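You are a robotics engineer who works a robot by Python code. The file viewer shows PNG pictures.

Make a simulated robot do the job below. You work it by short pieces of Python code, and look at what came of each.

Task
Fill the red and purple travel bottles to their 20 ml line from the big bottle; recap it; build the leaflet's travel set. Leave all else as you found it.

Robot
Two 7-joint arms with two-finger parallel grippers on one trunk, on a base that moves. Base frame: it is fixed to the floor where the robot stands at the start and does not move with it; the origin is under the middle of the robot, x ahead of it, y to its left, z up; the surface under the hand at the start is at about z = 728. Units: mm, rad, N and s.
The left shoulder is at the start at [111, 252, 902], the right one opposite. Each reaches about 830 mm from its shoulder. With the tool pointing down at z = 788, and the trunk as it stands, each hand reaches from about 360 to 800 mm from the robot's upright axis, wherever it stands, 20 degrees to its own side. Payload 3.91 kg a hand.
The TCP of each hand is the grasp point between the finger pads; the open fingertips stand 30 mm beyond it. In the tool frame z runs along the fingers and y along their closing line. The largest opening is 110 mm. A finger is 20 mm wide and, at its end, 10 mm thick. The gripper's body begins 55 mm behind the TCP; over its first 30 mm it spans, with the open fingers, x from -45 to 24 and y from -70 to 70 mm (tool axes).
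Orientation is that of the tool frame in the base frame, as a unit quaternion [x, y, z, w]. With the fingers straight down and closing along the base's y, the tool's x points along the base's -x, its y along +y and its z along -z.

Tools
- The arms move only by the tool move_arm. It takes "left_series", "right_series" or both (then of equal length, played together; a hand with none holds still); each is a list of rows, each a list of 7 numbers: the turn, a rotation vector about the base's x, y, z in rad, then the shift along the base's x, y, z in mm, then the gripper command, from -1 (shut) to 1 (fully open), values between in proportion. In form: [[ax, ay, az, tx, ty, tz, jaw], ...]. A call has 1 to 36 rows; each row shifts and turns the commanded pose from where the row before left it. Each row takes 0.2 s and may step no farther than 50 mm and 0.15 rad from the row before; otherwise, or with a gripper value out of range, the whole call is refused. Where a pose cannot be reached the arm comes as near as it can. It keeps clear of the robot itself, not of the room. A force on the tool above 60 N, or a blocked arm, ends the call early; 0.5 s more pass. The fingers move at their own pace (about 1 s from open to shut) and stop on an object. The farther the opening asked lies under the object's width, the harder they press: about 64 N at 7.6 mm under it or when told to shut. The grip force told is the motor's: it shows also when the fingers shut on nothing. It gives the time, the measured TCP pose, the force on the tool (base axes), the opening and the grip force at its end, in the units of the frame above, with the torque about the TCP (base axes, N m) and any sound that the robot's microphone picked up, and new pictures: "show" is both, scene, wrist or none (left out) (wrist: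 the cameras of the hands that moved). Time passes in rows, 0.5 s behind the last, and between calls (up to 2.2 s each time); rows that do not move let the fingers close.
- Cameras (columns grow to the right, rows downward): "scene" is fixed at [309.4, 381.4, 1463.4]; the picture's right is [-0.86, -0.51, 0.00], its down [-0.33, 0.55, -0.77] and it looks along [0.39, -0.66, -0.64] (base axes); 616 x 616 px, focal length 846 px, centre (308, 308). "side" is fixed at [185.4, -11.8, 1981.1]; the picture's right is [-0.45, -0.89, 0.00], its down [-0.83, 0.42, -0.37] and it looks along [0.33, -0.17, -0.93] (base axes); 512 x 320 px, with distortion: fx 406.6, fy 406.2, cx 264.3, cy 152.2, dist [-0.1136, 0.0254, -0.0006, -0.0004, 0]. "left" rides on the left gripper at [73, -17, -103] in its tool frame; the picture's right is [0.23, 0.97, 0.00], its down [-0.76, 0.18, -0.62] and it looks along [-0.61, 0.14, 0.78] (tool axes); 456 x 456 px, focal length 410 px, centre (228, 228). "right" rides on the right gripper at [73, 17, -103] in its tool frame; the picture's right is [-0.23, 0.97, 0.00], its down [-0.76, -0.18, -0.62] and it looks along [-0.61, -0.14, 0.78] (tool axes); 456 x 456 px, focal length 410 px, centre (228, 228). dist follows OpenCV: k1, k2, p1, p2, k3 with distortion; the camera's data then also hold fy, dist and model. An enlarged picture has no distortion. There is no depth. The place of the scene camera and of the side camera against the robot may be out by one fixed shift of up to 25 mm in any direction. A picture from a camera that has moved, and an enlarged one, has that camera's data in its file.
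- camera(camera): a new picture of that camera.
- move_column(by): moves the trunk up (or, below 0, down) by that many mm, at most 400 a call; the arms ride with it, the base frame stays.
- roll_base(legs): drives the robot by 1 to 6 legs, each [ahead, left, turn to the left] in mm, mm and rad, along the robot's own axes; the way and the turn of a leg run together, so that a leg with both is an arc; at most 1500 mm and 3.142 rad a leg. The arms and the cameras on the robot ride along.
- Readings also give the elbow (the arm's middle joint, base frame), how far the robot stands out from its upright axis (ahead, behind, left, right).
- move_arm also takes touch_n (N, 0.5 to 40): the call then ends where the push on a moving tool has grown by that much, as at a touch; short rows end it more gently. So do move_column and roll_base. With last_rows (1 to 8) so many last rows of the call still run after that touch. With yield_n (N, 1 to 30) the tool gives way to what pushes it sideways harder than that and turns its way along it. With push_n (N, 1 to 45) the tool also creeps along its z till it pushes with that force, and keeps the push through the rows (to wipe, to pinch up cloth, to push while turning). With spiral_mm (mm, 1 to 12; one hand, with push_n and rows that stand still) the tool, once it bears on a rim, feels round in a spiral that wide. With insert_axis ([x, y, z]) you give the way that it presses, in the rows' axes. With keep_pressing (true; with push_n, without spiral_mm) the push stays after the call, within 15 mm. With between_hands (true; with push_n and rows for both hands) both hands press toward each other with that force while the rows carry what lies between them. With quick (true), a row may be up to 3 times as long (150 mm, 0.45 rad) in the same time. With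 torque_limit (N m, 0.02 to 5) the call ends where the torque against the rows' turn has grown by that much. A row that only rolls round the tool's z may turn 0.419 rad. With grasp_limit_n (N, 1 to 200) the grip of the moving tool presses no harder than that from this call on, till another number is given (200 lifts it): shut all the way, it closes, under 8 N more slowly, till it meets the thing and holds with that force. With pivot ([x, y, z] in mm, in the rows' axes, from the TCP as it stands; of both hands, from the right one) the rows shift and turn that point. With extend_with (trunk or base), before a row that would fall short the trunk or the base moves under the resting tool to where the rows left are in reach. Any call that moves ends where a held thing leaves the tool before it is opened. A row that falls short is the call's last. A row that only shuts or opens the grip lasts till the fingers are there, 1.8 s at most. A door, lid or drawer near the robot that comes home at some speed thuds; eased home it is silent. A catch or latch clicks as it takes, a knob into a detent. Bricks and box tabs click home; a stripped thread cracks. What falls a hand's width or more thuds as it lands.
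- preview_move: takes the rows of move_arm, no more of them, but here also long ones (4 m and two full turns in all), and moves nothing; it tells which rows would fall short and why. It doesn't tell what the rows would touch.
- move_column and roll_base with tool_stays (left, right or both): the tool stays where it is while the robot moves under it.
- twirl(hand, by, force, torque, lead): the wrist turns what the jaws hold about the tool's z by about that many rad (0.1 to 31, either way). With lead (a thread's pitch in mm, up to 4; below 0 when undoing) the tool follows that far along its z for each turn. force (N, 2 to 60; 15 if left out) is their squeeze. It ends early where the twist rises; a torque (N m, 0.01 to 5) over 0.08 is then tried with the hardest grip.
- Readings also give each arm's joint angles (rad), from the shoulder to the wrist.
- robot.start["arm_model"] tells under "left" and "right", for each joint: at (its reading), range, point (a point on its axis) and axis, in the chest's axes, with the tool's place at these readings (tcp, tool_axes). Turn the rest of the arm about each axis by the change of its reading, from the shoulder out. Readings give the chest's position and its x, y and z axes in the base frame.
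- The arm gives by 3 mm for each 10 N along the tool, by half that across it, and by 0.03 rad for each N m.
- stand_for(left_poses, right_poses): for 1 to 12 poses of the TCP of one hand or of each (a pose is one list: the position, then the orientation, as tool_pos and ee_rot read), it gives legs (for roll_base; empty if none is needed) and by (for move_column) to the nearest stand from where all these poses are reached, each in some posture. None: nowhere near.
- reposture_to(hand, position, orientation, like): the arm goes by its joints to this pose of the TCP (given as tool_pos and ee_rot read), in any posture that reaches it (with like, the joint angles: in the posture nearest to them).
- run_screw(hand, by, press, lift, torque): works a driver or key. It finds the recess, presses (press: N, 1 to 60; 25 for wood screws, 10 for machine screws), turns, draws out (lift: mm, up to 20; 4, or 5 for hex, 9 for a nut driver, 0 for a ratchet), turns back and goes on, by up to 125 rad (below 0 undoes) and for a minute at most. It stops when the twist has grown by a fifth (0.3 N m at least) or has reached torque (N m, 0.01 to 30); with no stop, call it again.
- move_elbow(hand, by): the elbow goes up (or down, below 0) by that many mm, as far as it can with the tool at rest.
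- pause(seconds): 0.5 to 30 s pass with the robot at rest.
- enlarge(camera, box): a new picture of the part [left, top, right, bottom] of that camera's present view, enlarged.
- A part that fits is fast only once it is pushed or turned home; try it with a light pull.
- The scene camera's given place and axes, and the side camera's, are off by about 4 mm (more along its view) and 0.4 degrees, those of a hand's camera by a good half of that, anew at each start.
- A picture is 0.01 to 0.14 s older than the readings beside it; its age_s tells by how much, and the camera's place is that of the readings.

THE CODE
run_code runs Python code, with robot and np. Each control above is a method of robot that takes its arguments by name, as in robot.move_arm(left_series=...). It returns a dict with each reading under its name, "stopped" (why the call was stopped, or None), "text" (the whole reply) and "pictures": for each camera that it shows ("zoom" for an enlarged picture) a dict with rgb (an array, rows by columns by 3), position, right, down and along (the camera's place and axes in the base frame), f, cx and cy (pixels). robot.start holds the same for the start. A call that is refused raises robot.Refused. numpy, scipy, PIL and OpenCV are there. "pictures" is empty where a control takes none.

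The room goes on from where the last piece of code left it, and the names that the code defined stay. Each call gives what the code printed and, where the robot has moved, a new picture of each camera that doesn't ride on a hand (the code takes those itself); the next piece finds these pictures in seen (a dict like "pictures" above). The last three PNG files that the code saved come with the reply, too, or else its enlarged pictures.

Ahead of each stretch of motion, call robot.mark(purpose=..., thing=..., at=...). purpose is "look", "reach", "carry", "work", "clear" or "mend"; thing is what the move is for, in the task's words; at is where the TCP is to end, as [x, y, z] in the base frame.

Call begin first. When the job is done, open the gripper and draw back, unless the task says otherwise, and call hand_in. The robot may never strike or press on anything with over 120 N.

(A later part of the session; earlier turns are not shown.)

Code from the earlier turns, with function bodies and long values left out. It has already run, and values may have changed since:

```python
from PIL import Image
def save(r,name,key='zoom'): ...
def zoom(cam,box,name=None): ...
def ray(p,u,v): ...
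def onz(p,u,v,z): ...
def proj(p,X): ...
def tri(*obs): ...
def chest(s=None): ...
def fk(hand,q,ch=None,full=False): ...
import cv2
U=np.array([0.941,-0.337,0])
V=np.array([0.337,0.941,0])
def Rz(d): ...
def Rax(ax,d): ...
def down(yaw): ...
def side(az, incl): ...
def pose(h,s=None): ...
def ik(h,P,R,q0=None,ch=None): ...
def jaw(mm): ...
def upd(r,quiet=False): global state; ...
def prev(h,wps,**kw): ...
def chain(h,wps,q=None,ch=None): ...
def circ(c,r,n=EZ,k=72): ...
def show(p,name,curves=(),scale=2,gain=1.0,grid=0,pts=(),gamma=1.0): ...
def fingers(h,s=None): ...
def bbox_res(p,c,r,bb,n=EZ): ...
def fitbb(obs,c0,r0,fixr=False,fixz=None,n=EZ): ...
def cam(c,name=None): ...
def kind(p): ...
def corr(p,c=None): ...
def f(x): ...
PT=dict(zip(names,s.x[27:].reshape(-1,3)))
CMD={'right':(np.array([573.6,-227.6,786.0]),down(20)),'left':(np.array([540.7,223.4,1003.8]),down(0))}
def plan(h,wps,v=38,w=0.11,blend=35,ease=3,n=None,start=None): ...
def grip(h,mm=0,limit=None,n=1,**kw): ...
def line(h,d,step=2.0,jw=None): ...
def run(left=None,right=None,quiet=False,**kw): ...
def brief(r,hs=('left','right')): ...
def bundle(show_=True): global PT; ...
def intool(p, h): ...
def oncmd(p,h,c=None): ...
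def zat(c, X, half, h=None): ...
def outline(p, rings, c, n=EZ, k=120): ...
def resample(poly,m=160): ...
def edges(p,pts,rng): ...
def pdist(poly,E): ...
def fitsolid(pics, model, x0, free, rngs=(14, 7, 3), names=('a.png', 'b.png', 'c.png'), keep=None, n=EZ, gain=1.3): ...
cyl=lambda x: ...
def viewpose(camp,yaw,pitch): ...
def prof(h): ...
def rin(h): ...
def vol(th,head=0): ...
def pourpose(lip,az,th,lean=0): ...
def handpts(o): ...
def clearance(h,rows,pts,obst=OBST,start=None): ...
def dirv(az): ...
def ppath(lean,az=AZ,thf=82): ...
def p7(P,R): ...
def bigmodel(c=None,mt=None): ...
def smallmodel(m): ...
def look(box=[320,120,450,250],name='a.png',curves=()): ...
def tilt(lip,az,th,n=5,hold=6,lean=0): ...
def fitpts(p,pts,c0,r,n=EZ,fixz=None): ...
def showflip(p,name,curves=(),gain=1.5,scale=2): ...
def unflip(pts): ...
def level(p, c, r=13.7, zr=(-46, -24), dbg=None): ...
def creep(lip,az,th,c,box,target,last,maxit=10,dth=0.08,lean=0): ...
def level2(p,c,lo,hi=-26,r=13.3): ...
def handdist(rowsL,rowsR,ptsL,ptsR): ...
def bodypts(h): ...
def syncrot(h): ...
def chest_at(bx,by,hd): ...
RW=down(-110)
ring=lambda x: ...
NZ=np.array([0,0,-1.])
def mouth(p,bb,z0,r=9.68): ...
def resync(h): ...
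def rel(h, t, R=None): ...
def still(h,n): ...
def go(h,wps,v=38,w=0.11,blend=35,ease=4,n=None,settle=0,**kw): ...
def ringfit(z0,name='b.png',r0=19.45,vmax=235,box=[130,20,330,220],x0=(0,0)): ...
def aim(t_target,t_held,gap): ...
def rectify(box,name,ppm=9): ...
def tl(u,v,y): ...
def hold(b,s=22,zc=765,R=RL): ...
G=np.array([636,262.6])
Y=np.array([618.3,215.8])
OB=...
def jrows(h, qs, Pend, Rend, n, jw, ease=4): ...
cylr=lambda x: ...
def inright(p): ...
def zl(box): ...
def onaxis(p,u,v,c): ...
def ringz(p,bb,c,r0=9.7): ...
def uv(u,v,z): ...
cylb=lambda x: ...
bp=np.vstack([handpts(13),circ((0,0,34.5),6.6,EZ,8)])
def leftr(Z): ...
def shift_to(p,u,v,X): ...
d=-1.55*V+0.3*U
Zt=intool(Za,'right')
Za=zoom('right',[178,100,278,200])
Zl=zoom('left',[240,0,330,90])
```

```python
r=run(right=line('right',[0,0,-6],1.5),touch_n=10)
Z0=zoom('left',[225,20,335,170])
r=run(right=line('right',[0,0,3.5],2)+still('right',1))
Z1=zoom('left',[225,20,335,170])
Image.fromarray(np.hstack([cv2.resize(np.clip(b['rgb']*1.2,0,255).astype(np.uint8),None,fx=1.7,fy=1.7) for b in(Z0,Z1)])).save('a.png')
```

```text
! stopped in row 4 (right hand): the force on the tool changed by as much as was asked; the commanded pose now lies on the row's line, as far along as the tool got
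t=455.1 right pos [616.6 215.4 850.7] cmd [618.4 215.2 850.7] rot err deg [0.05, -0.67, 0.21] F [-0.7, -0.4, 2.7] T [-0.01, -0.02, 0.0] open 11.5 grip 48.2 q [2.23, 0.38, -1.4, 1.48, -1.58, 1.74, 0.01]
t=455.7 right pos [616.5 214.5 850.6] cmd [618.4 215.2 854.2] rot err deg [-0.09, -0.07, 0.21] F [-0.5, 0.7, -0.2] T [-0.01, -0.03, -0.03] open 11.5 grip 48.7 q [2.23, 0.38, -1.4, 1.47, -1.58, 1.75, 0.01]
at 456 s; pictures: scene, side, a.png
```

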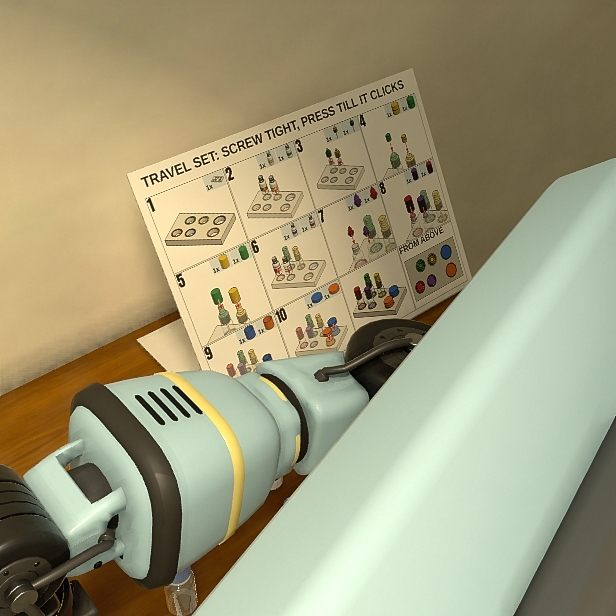

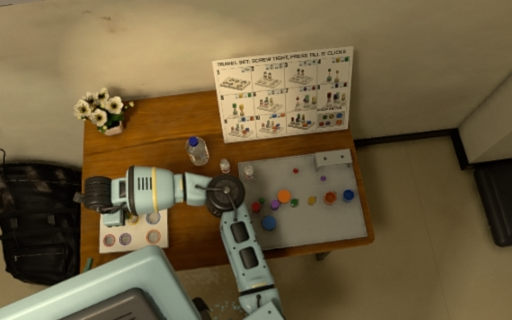

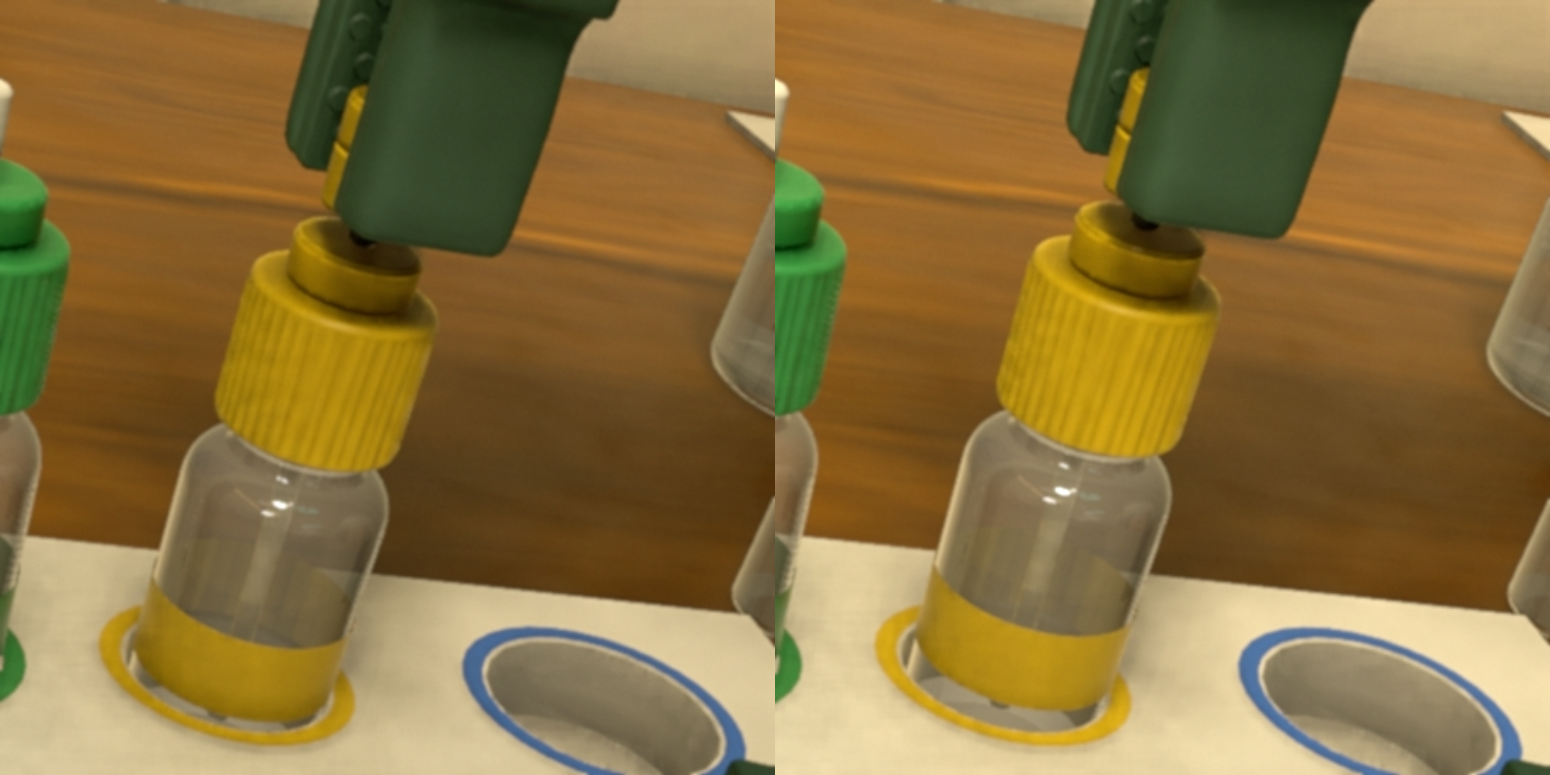

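```python
r=run(right=line('right',[0,0,-3.2],1.6),quiet=True)
robot.mark(purpose='clear',thing='yellow button',at=[618,215,880])
r=grip('right',20)
def room(c,yaw,o,obs,t=17):
    R=down(yaw);out=[]
    for k,(p,rad) in obs.items():
        q=R.T@(np.r_[p[:2],0]-np.r_[c[:2],0]);dx=max(abs(q[0])-10,0);dy=max(abs(q[1])-(o/2+t),o/2-abs(q[1]),0);out.append(round(float(np.hypot(dx,dy)-rad),1))
    return out
for yaw in range(-200,-19,10): print(yaw,room(PT['gbut'],yaw,19,{'r':(PT['rcap'],12.6),'p':(PT['pcap'],12.6),'o':(PT['olid'],21)}),np.round(down(yaw)[:,0],2))
```

```text
! right_mean force: [-0.48, 0.12, 0.27]
t=457.0 right pos [618.5 216.4 849.1] cmd [618.4 215.2 851. ] rot err deg [-0.0, 0.0, 0.21] F [-0.5, 0.0, -1.2] T [0.02, 0.02, 0.0] open 19.7 grip 0.1 q [2.23, 0.37, -1.4, 1.46, -1.58, 1.75, 0.0]
-200 [1.0, 4.2, 22.0] [ 0.9 -0.3  0. ]
-190 [-3.4, 7.5, 21.6] [ 1.  -0.2  0. ]
-180 [-7.2, 11.9, 20.4] [1. 0. 0.]
-170 [-7.2, 16.0, 20.6] [1.  0.2 0. ]
-160 [-6.2, 18.9, 22.2] [0.9 0.3 0. ]
-150 [-6.1, 20.8, 25.0] [0.9 0.5 0. ]
-140 [-7.1, 21.8, 28.7] [0.8 0.6 0. ]
-130 [-7.4, 19.9, 33.1] [0.6 0.8 0. ]
-120 [-3.8, 17.7, 36.8] [0.5 0.9 0. ]
-110 [0.6, 14.2, 38.8] [0.3 0.9 0. ]
-100 [4.4, 9.8, 38.1] [0.2 1.  0. ]
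-90 [7.3, 5.8, 35.6] [-0.  1.  0.]
-80 [9.3, 3.2, 31.4] [-0.2  1.   0. ]
-70 [11.2, 2.7, 27.2] [-0.3  0.9  0. ]
-60 [11.4, 4.1, 23.8] [-0.5  0.9  0. ]
-50 [9.5, 4.4, 21.4] [-0.6  0.8  0. ]
-40 [7.5, 3.4, 20.4] [-0.8  0.6  0. ]
-30 [4.7, 2.7, 20.7] [-0.9  0.5  0. ]
-20 [1.0, 4.2, 22.0] [-0.9  0.3  0. ]
at 457 s; pictures: scene, side
```

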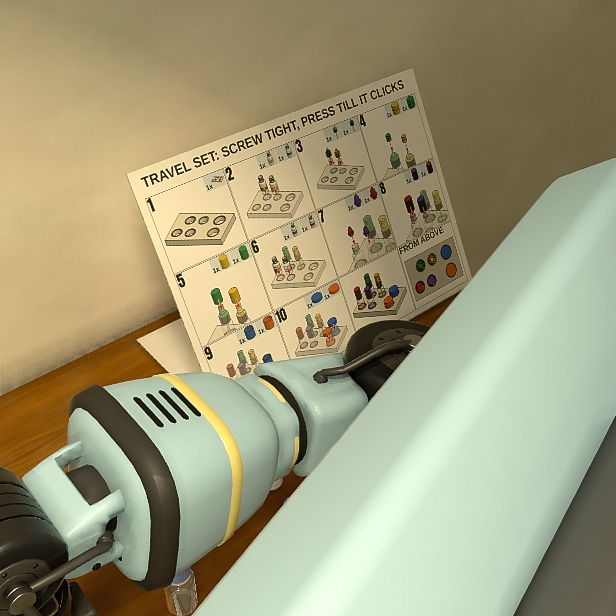

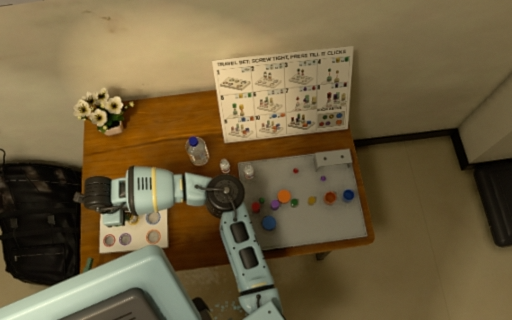

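```python
RG=down(-92);P0_=CMD['right'][0];GB=PT['gbut'].copy()
OB['y']=(np.r_[Y,828],14.7)
rr=plan('right',[([P0_[0],P0_[1],885],RW,20),([520,-75,862],RG,19),(np.r_[GB[:2]+[1,0],810],RG,19)],v=42,blend=25,ease=4);rr+=[[0]*6+[rr[-1][6]]]*2
clearance('right',rr,handpts(20),OB)
pv=robot.preview_move(right_series=rr)['text'];print(pv)
if pv.startswith('every'):
    robot.mark(purpose='reach',thing='green button',at=[float(v) for v in np.r_[GB[:2],768]])
    r=run(right=rr)
    Ra=cam('right');show(Ra,'c.png',gain=1.3,grid=50)
    Za=zoom('right',[188,73,268,153])
    xb=fitsolid([intool(Za,'right')],cylb,[0,-1,61,6.5,13],[0,1,2],rngs=(25,14,7,3),n=NZ,names=['b.png'])
```

```text
{'g': (27.3, 0), 'y': (-1.1, 0), 'b1': (40.3, 9), 'b2': (59.6, 6), 'big': (99.1, 7), 'red': (100.3, 13), 'pur': (50.6, 12), 'rcap': (11.5, 14), 'pcap': (14.0, 14)} zmin 780.0
every row is in reach
  ! right_mean force: [0.03, -0.14, -0.23]
t=460.5 right pos [ 494.9 -168.8  809.4] cmd [ 496.2 -169.9  810. ] rot err deg [-0.16, 0.0, -0.11] F [-0.1, 0.1, 0.6] T [0.0, -0.01, -0.03] open 19.7 grip 0.0 q [2.08, 1.57, -1.37, 2.09, -1.54, 1.63, -0.87]
fit [-0.5, 1.0, 61.55, 6.5, 13.0] inliers 0.92
at 461 s; pictures: scene, side, c.png, b.png
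```

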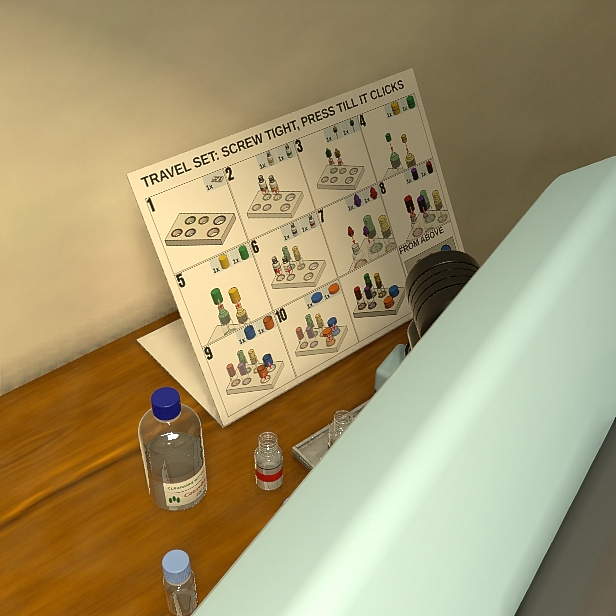

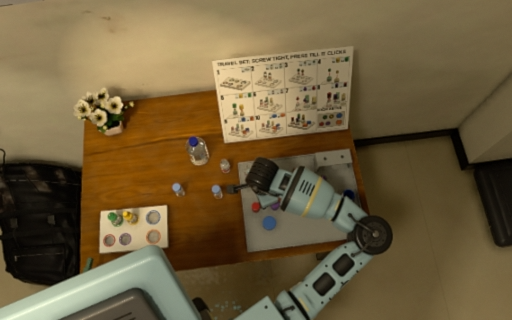

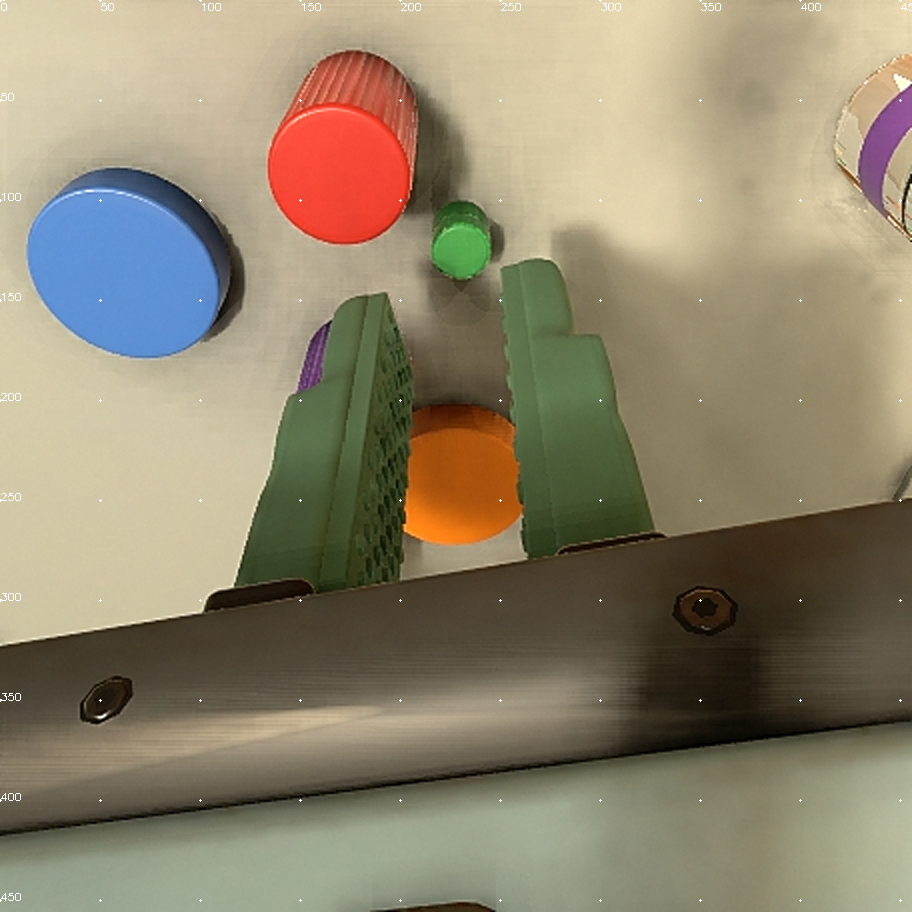

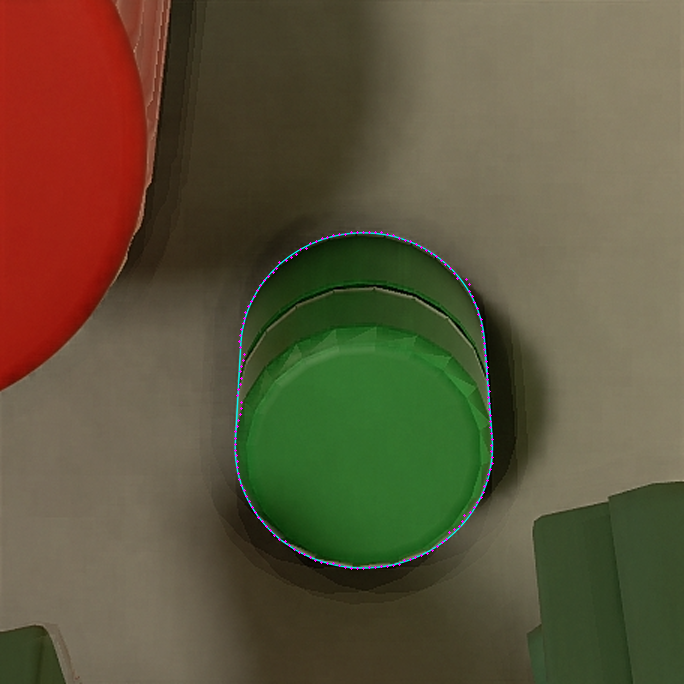

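```python
tg=aim(xb[:3],(0.3,-0.3,20.5),0);print(tg)
r=go('right',[(tg+[0,0,32],RG,19),(tg,RG,19)],n=8,ease=3,blend=6,settle=1)
Zb=zoom('right',[183,130,273,220])
xb2=fitsolid([intool(Zb,'right')],cylb,[0.3,-0.3,20.5,6.5,13],[0,1,2],rngs=(20,10,5,3),n=NZ,names=['b.png'])
if np.linalg.norm(xb2[:3]-[0.3,-0.3,20.5])<3:
    d=pose('right')[1]@((xb2[:3]-[0.3,-0.3,20.3])*[.7,.7,.8])
    r=run(right=[[0,0,0]+[float(v) for v in d]+[jaw(17)],[0]*6+[-1]],grasp_limit_n=50)
    P0_=CMD['right'][0]
    GS=np.array([636.2,262.4])
    wr=[([P0_[0],P0_[1],822],RG,None),([520,-85,872],RG,None),(np.r_[GS-[8,20],874],RW,None),(np.r_[GS,863],RW,None)]
    rr=plan('right',wr,v=42,blend=22,ease=5);rr+=[[0]*6+[-1]]*3
    clearance('right',rr,bp,OB)
    pv=robot.preview_move(right_series=rr)['text'];print(pv)
    if pv.startswith('every') and 10<r['right_opening']<14:
        robot.mark(purpose='carry',thing='green button',at=[float(v) for v in np.r_[GS,851]])
        r=run(right=rr)
        Zb=zoom('right',[183,130,273,220]);Za=zoom('right',[178,75,278,175]);Zl=zoom('left',[160,0,250,90])
        show(Zl,'c.png',gain=1.1,grid=25)
        xb2=fitsolid([intool(Zb,'right')],cylb,[0.3,-0.3,20.5,6.5,13],[0,1,2],rngs=(20,10,5,3),n=NZ,names=['b.png'],keep=lambda i,j,E:(E[:,1]<120)|(E[:,1]>260))
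        xc=fitsolid([intool(Za,'right')],cylr,[0.5,-0.5,56,12.52,17.8],[0,1,2],rngs=(25,14,7,3),n=NZ,names=['a.png'],keep=lambda i,j,E:(E[:,1]<245)|((E[:,0]<150)&(E[:,1]<310)))
```

```text
[ 497.5 -170.9  769. ]
t=462.4 right pos [ 495.6 -168.1  768.3] cmd [ 497.5 -170.9  769. ] rot err deg [-0.16, 0.0, -0.11] F [-0.9, -0.6, 1.2] T [0.01, -0.04, 0.0] open 19.7 grip 0.0 q [2.0, 1.57, -1.42, 2.09, -1.61, 1.52, -0.87]
fit [-0.25, 0.11, 20.65, 6.5, 13.0] inliers 0.91
t=463.3 right pos [ 496.  -171.2  767.3] cmd [ 497.8 -171.2  768.7] rot err deg [-0.16, 0.0, -0.11] F [0.1, 0.3, -0.2] T [0.03, -0.02, -0.01] open 11.9 grip 47.6 q [2.0, 1.57, -1.42, 2.08, -1.61, 1.51, -0.88]
{'g': (6.5, 17), 'y': (11.3, 13), 'b1': (48.3, 7), 'b2': (60.0, 10), 'big': (99.2, 8), 'red': (78.4, 0), 'pur': (31.0, 0), 'rcap': (8.0, 0), 'pcap': (8.2, 0)} zmin 738.2
every row is in reach
  ! right_mean force: [0.1, 0.11, -0.02]
t=467.6 right pos [636.5 262.  860.7] cmd [636.2 262.4 863. ] rot err deg [-0.06, -0.32, -0.04] F [-0.2, 0.1, -1.4] T [0.0, -0.01, -0.01] open 11.9 grip 48.1 q [2.28, 0.22, -1.45, 1.25, -1.56, 1.72, -0.05]
fit [1.27, -0.38, 19.25, 6.5, 13.0] inliers 0.81
fit [-0.12, 0.12, 54.28, 12.52, 17.8] inliers 0.88
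at 468 s; pictures: scene, side, c.png, b.png, a.png
```

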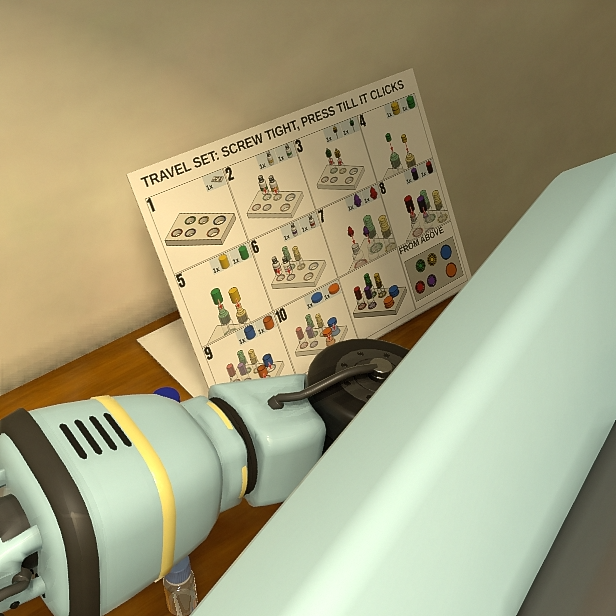

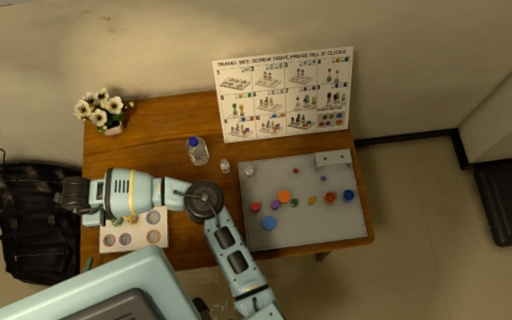

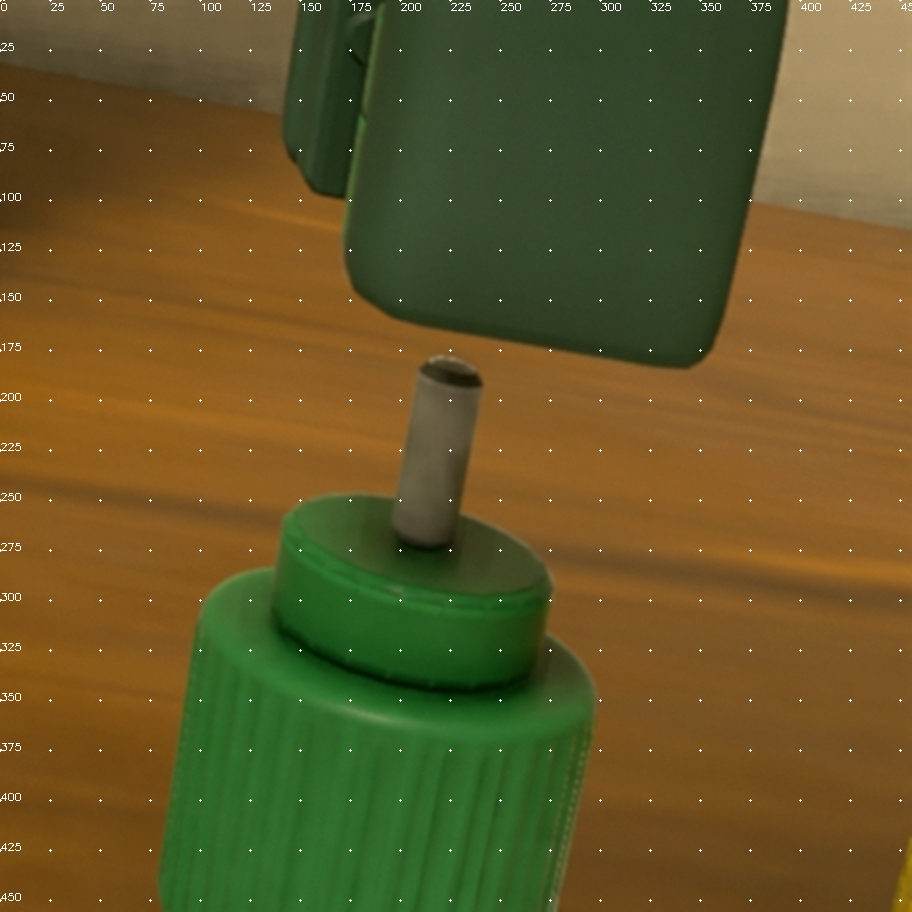

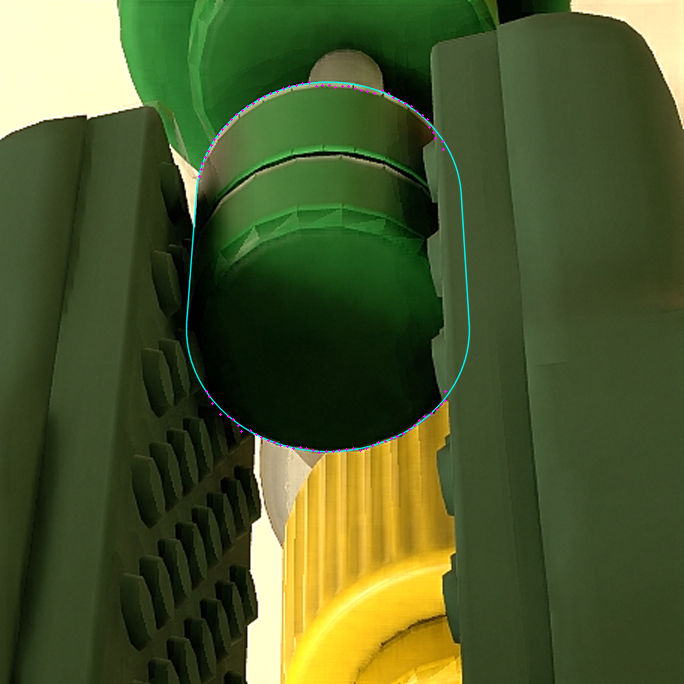

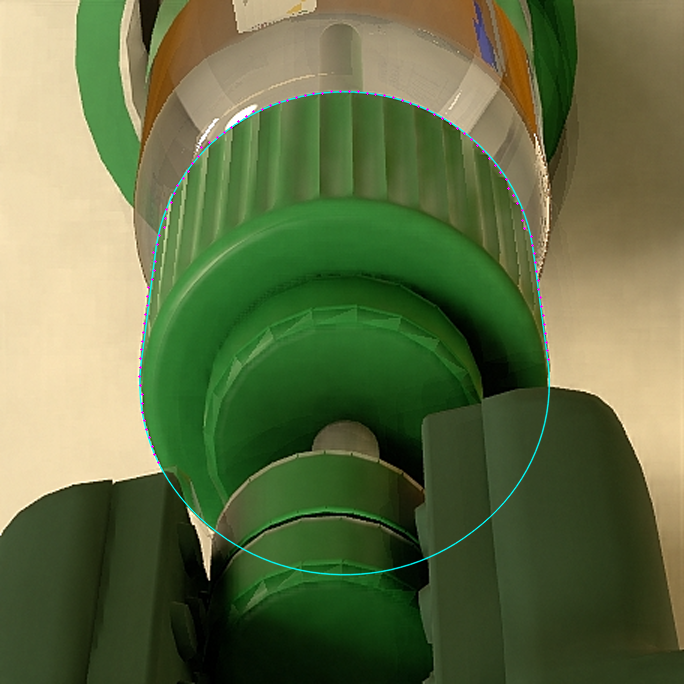

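```python
d=-1.0*V+0.6*U
r=run(right=[[0,0,0,float(d[0]),float(d[1]),-2,-1],[0,0,0,0,0,-1.6,-1],[0]*6+[-1]])
Za=zoom('right',[178,80,278,180]);Zl=zoom('left',[160,0,250,90]);show(Zl,'c.png',gain=1.3,grid=25)
xc=fitsolid([intool(Za,'right')],cylr,[0.6,-0.5,50.7,12.52,17.8],[0,1,2],rngs=(20,10,5,3),n=NZ,names=['a.png'],keep=lambda i,j,E:(E[:,1]<220)|((E[:,0]<150)&(E[:,1]<285)))
if np.linalg.norm(xc[:2]-[0.65,-0.45])<0.6:
    robot.mark(purpose='work',thing='green button',at=[636.5,261.3,851])
    r=run(right=line('right',[0,0,-14.3],1.3),touch_n=10)
    Z0=zoom('left',[150,10,260,160]);show(Z0,'b.png',gain=1.2)
```

```text
t=468.3 right pos [635.  260.7 857.1] cmd [636.4 261.3 859.4] rot err deg [-0.06, -0.32, -0.04] F [-0.2, -0.1, -0.2] T [0.0, 0.0, 0.0] open 11.9 grip 48.0 q [2.27, 0.22, -1.45, 1.26, -1.56, 1.71, -0.04]
fit [1.6, 0.55, 50.74, 12.52, 17.8] inliers 0.82
at 468 s; pictures: scene, side, c.png, a.png
```

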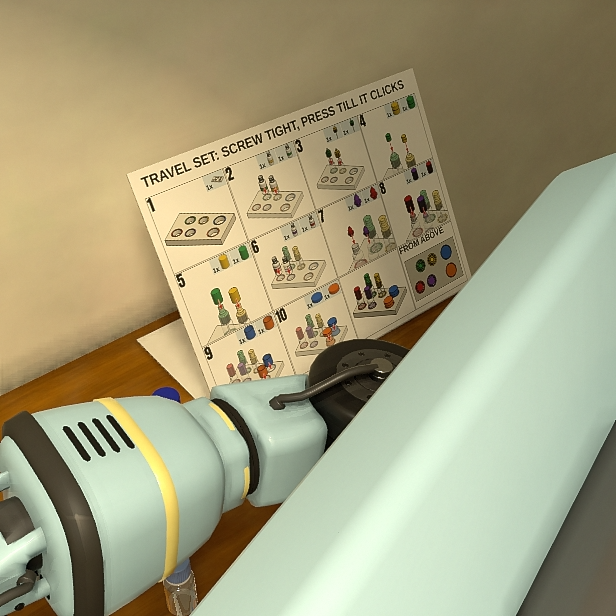

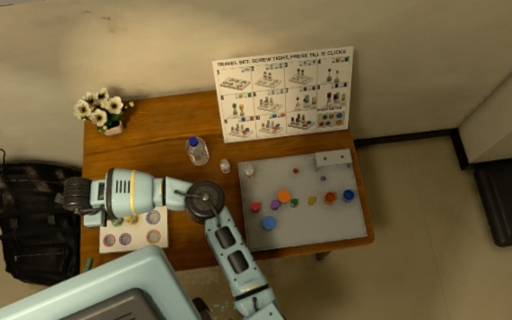

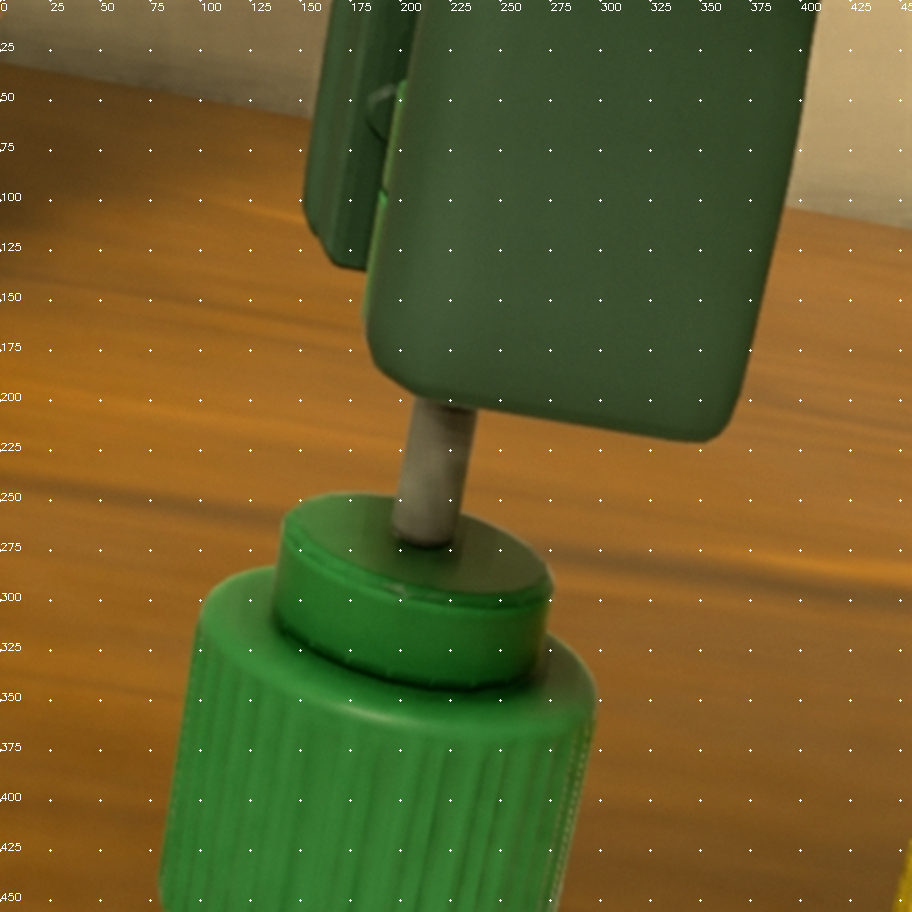

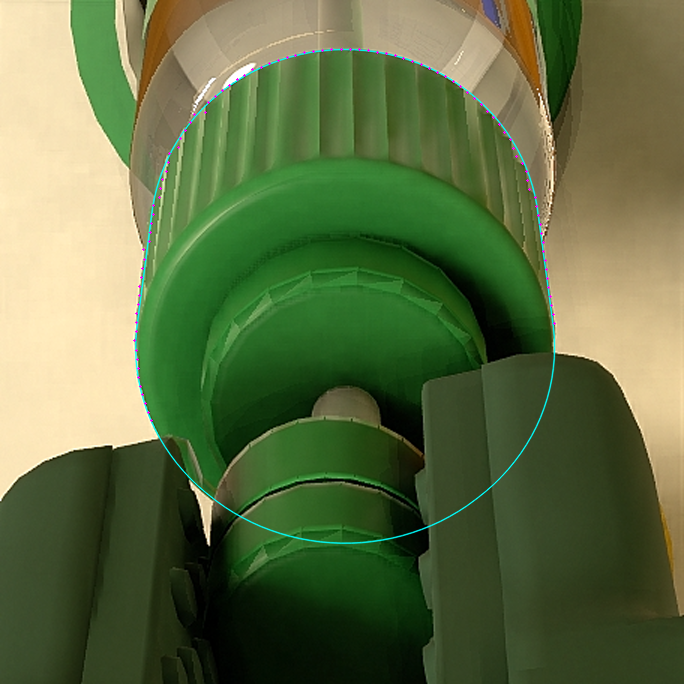

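```python
d=0.6*V+0.9*U
r=run(right=[[0,0,0,float(d[0]),float(d[1]),-0.3,-1],[0]*6+[-1]],quiet=True)
Za=zoom('right',[178,80,278,180])
xc=fitsolid([intool(Za,'right')],cylr,[0.6,-0.5,50.5,12.52,17.8],[0,1,2],rngs=(20,10,5,3),n=NZ,names=['a.png'],keep=lambda i,j,E:(E[:,1]<220)|((E[:,0]<150)&(E[:,1]<285)))
if np.linalg.norm(xc[:2]-[0.7,-0.45])<0.8:
    robot.mark(purpose='work',thing='green button',at=[637.5,261.6,851])
    r=run(right=line('right',[0,0,-15.6],1.3),touch_n=10)
    Z0=zoom('left',[150,10,260,160]);show(Z0,'b.png',gain=1.2)
```

```text
fit [0.85, -0.16, 50.62, 12.52, 17.8] inliers 0.87
  ! heard: snap
  ! stopped in row 12 (right hand): the force on the tool changed by as much as was asked; the commanded pose now lies on the row's line, as far along as the tool got
t=471.7 right pos [635.9 260.1 849. ] cmd [637.5 261.5 849. ] rot err deg [-0.06, -0.32, -0.04] F [-0.2, 0.4, 0.8] T [0.01, 0.01, -0.02] open 11.9 grip 48.0 q [2.26, 0.22, -1.46, 1.26, -1.57, 1.7, -0.04]
at 472 s; pictures: scene, side, a.png, b.png
```

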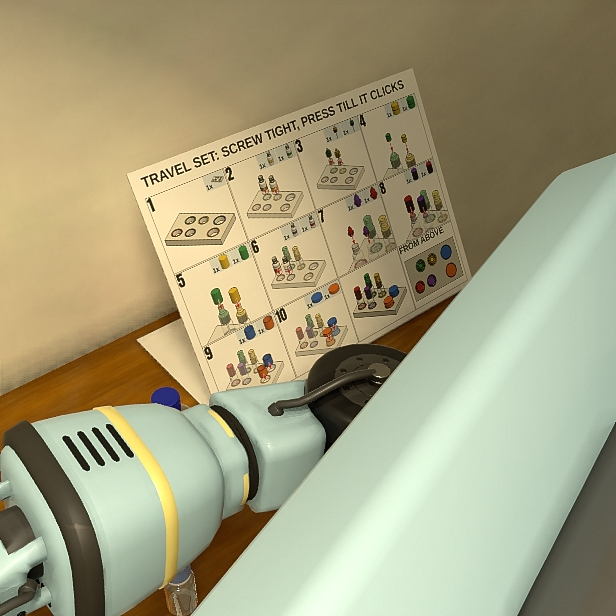

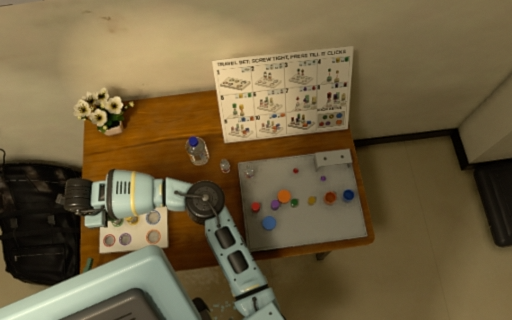

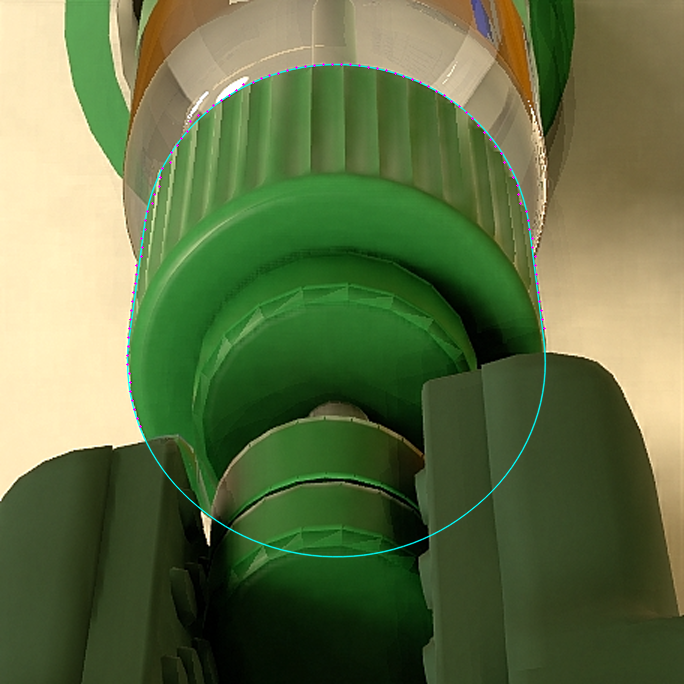

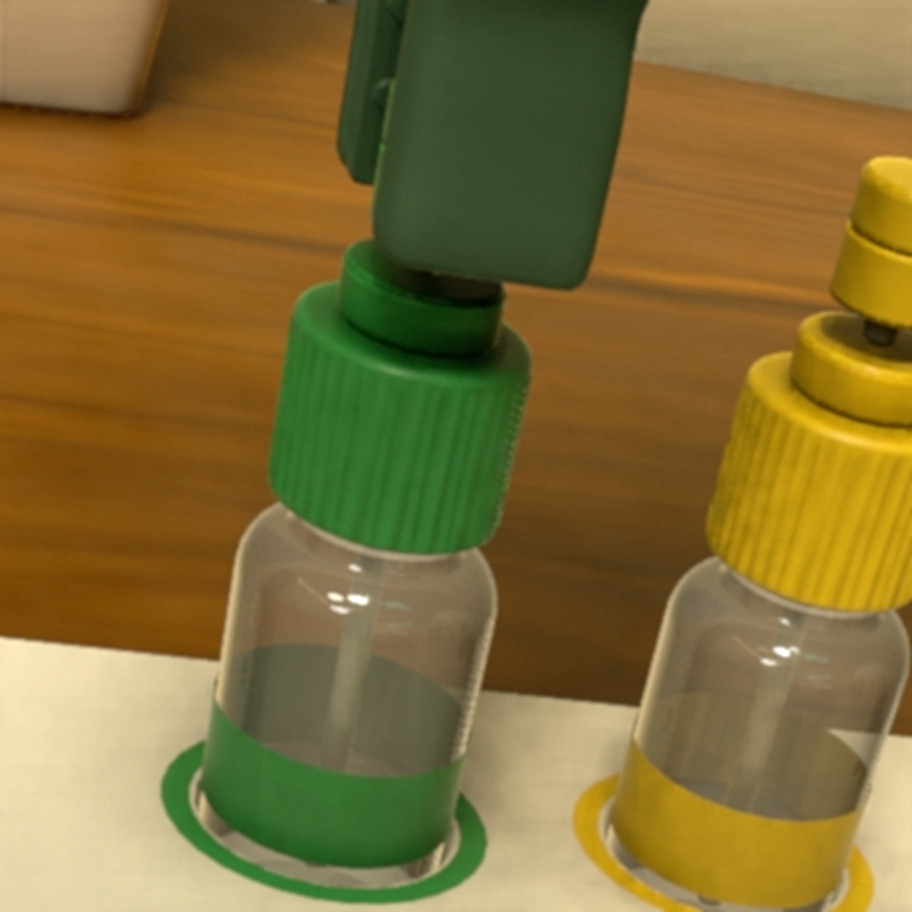

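```python
r=run(right=line('right',[0,0,5],2.5)+still('right',1))
Z1=zoom('left',[150,10,260,160])
def pair(a,b,name='a.png',g=1.2): Image.fromarray(np.hstack([cv2.resize(np.clip(x['rgb']*g,0,255).astype(np.uint8),None,fx=1.7,fy=1.7) for x in(a,b)])).save(name)
pair(Z0,Z1)
def vshift(a,b,box):
    # shift (px) of the patch box from picture a to picture b
    l,t,rr_,bt=box;res=cv2.matchTemplate(b['rgb'],a['rgb'][t:bt,l:rr_],cv2.TM_SQDIFF);y,x=np.unravel_index(res.argmin(),res.shape);return x-l,y-t
print(vshift(Z0,Z1,[115,190,270,300]))
for yaw in range(-150,-99,10): print(yaw,room(PT['gcap'],yaw,31,{'o':(PT['olid'],21)},t=10),room(PT['gcap'],yaw,31,{'p':(PT['pcap'],12.6),'y':(PT['ycap'],11.1)}))
```

```text
t=472.4 right pos [635.7 261.1 852.8] cmd [637.5 261.5 854. ] rot err deg [-0.06, -0.32, -0.04] F [0.8, -0.3, -0.8] T [0.0, -0.05, 0.0] open 11.9 grip 47.4 q [2.27, 0.22, -1.45, 1.26, -1.57, 1.71, -0.05]
(np.int64(8), np.int64(-20))
-150 [9.6] [23.6, 20.8]
-140 [6.5] [29.1, 26.2]
-130 [3.6] [33.5, 30.3]
-120 [0.3] [36.5, 33.2]
-110 [-3.9] [39.5, 36.2]
-100 [-7.8] [36.6, 33.4]
at 472 s; pictures: scene, side, a.png
```

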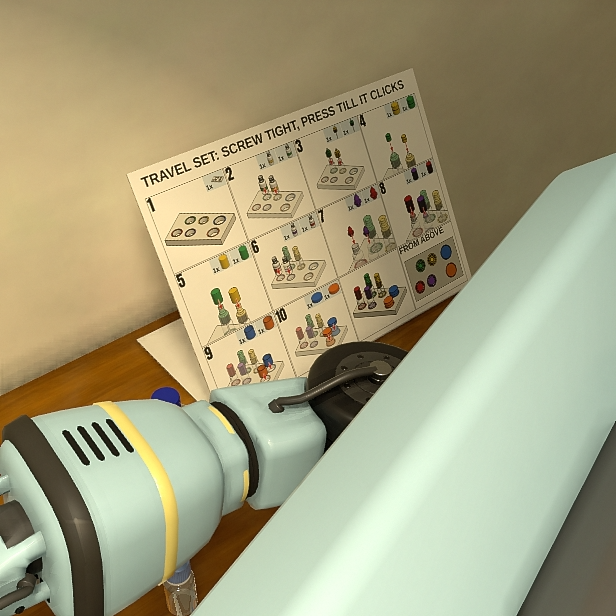

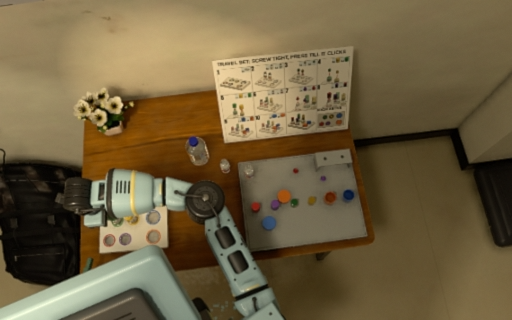

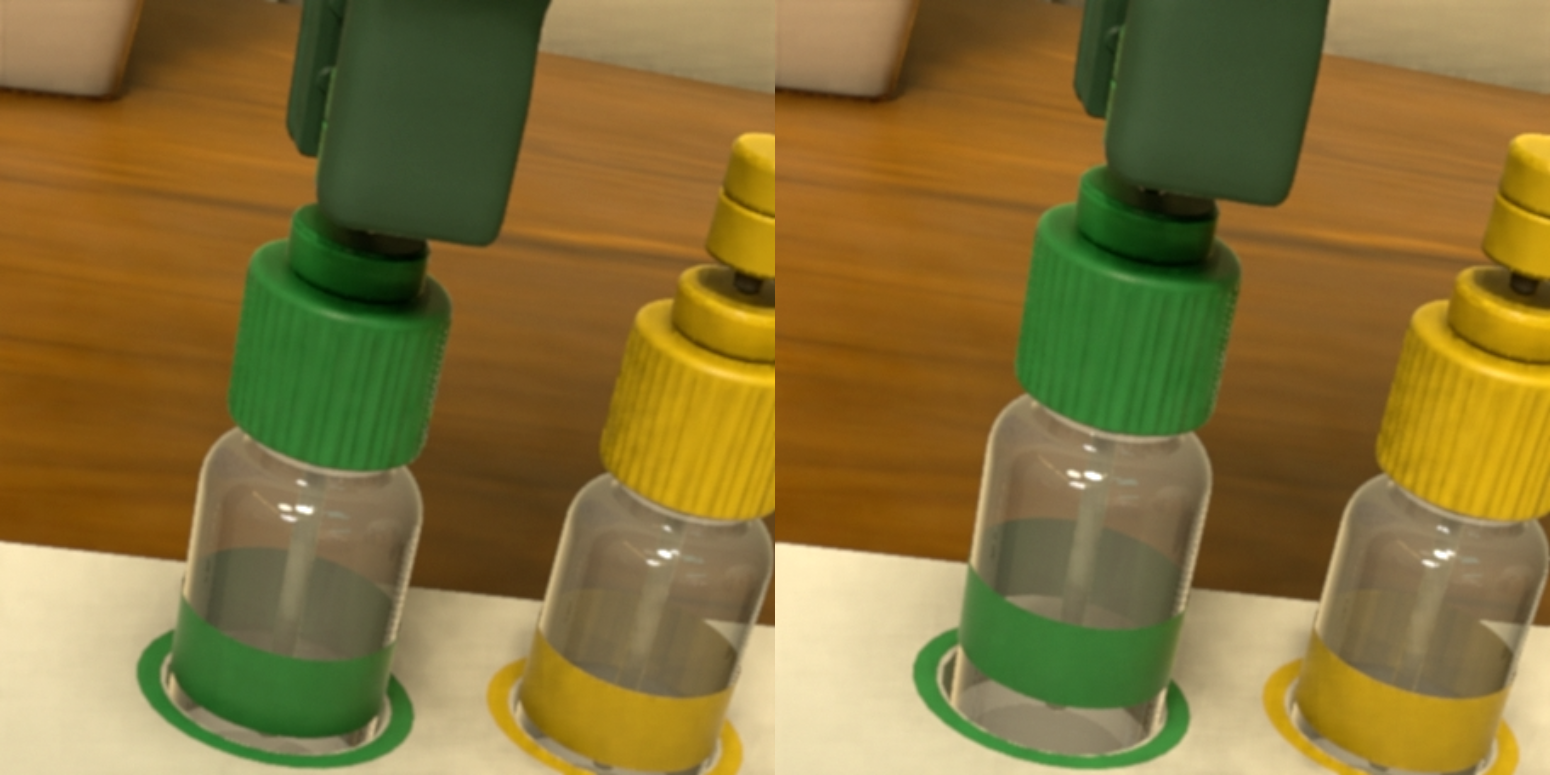

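```python
r=run(right=line('right',[0,0,-4.8],2.4),quiet=True)
robot.mark(purpose='clear',thing='green button',at=[637.5,261.5,885])
r=grip('right',24,quiet=True)
RO=down(-135);P0_=CMD['right'][0];GC=PT['gcap'].copy()
OB['g']=(np.r_[G,828],14.7)
rr=plan('right',[([P0_[0],P0_[1],890],RW,26),([490,-110,862],RO,32),(np.r_[GC[:2]+[1,0],815],RO,32)],v=42,blend=22,ease=4);rr+=[[0]*6+[rr[-1][6]]]*2
clearance('right',rr,handpts(30),OB)
pv=robot.preview_move(right_series=rr)['text'];print(pv)
if pv.startswith('every'):
    robot.mark(purpose='reach',thing='green overcap',at=[float(v) for v in np.r_[GC[:2],777]])
    r=run(right=rr)
    Z1=zoom('left',[160,10,310,160]);show(Z1,'c.png',gain=1.1)
    Za=zoom('right',[173,65,283,175]);show(Za,'a.png',gain=1.3,grid=25)
    xo=fitsolid([intool(Za,'right')],cyl,[0,-0.5,53,11.1,27.5],[0,1,2,4],rngs=(25,14,7,3),n=NZ,names=['b.png'])
```

```text
{'g': (1.6, 0), 'y': (26.8, 0), 'b1': (45.6, 10), 'b2': (61.3, 7), 'big': (108.6, 9), 'red': (111.9, 11), 'pur': (77.2, 13), 'rcap': (41.4, 14), 'pcap': (24.6, 16)} zmin 785.0
every row is in reach
  ! right_mean force: [0.24, 0.48, -0.07]
t=477.9 right pos [ 441.1 -252.6  812.5] cmd [ 441.4 -252.7  815. ] rot err deg [0.15, -0.06, -0.08] F [0.2, 0.5, 0.3] T [0.01, 0.01, -0.03] open 32.1 grip 0.0 q [2.11, 1.84, -1.4, 2.09, -1.51, 1.61, -0.39]
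fit [0.11, -1.15, 51.32, 11.1, 27.44] inliers 0.97
at 478 s; pictures: scene, side, c.png, a.png, b.png
```

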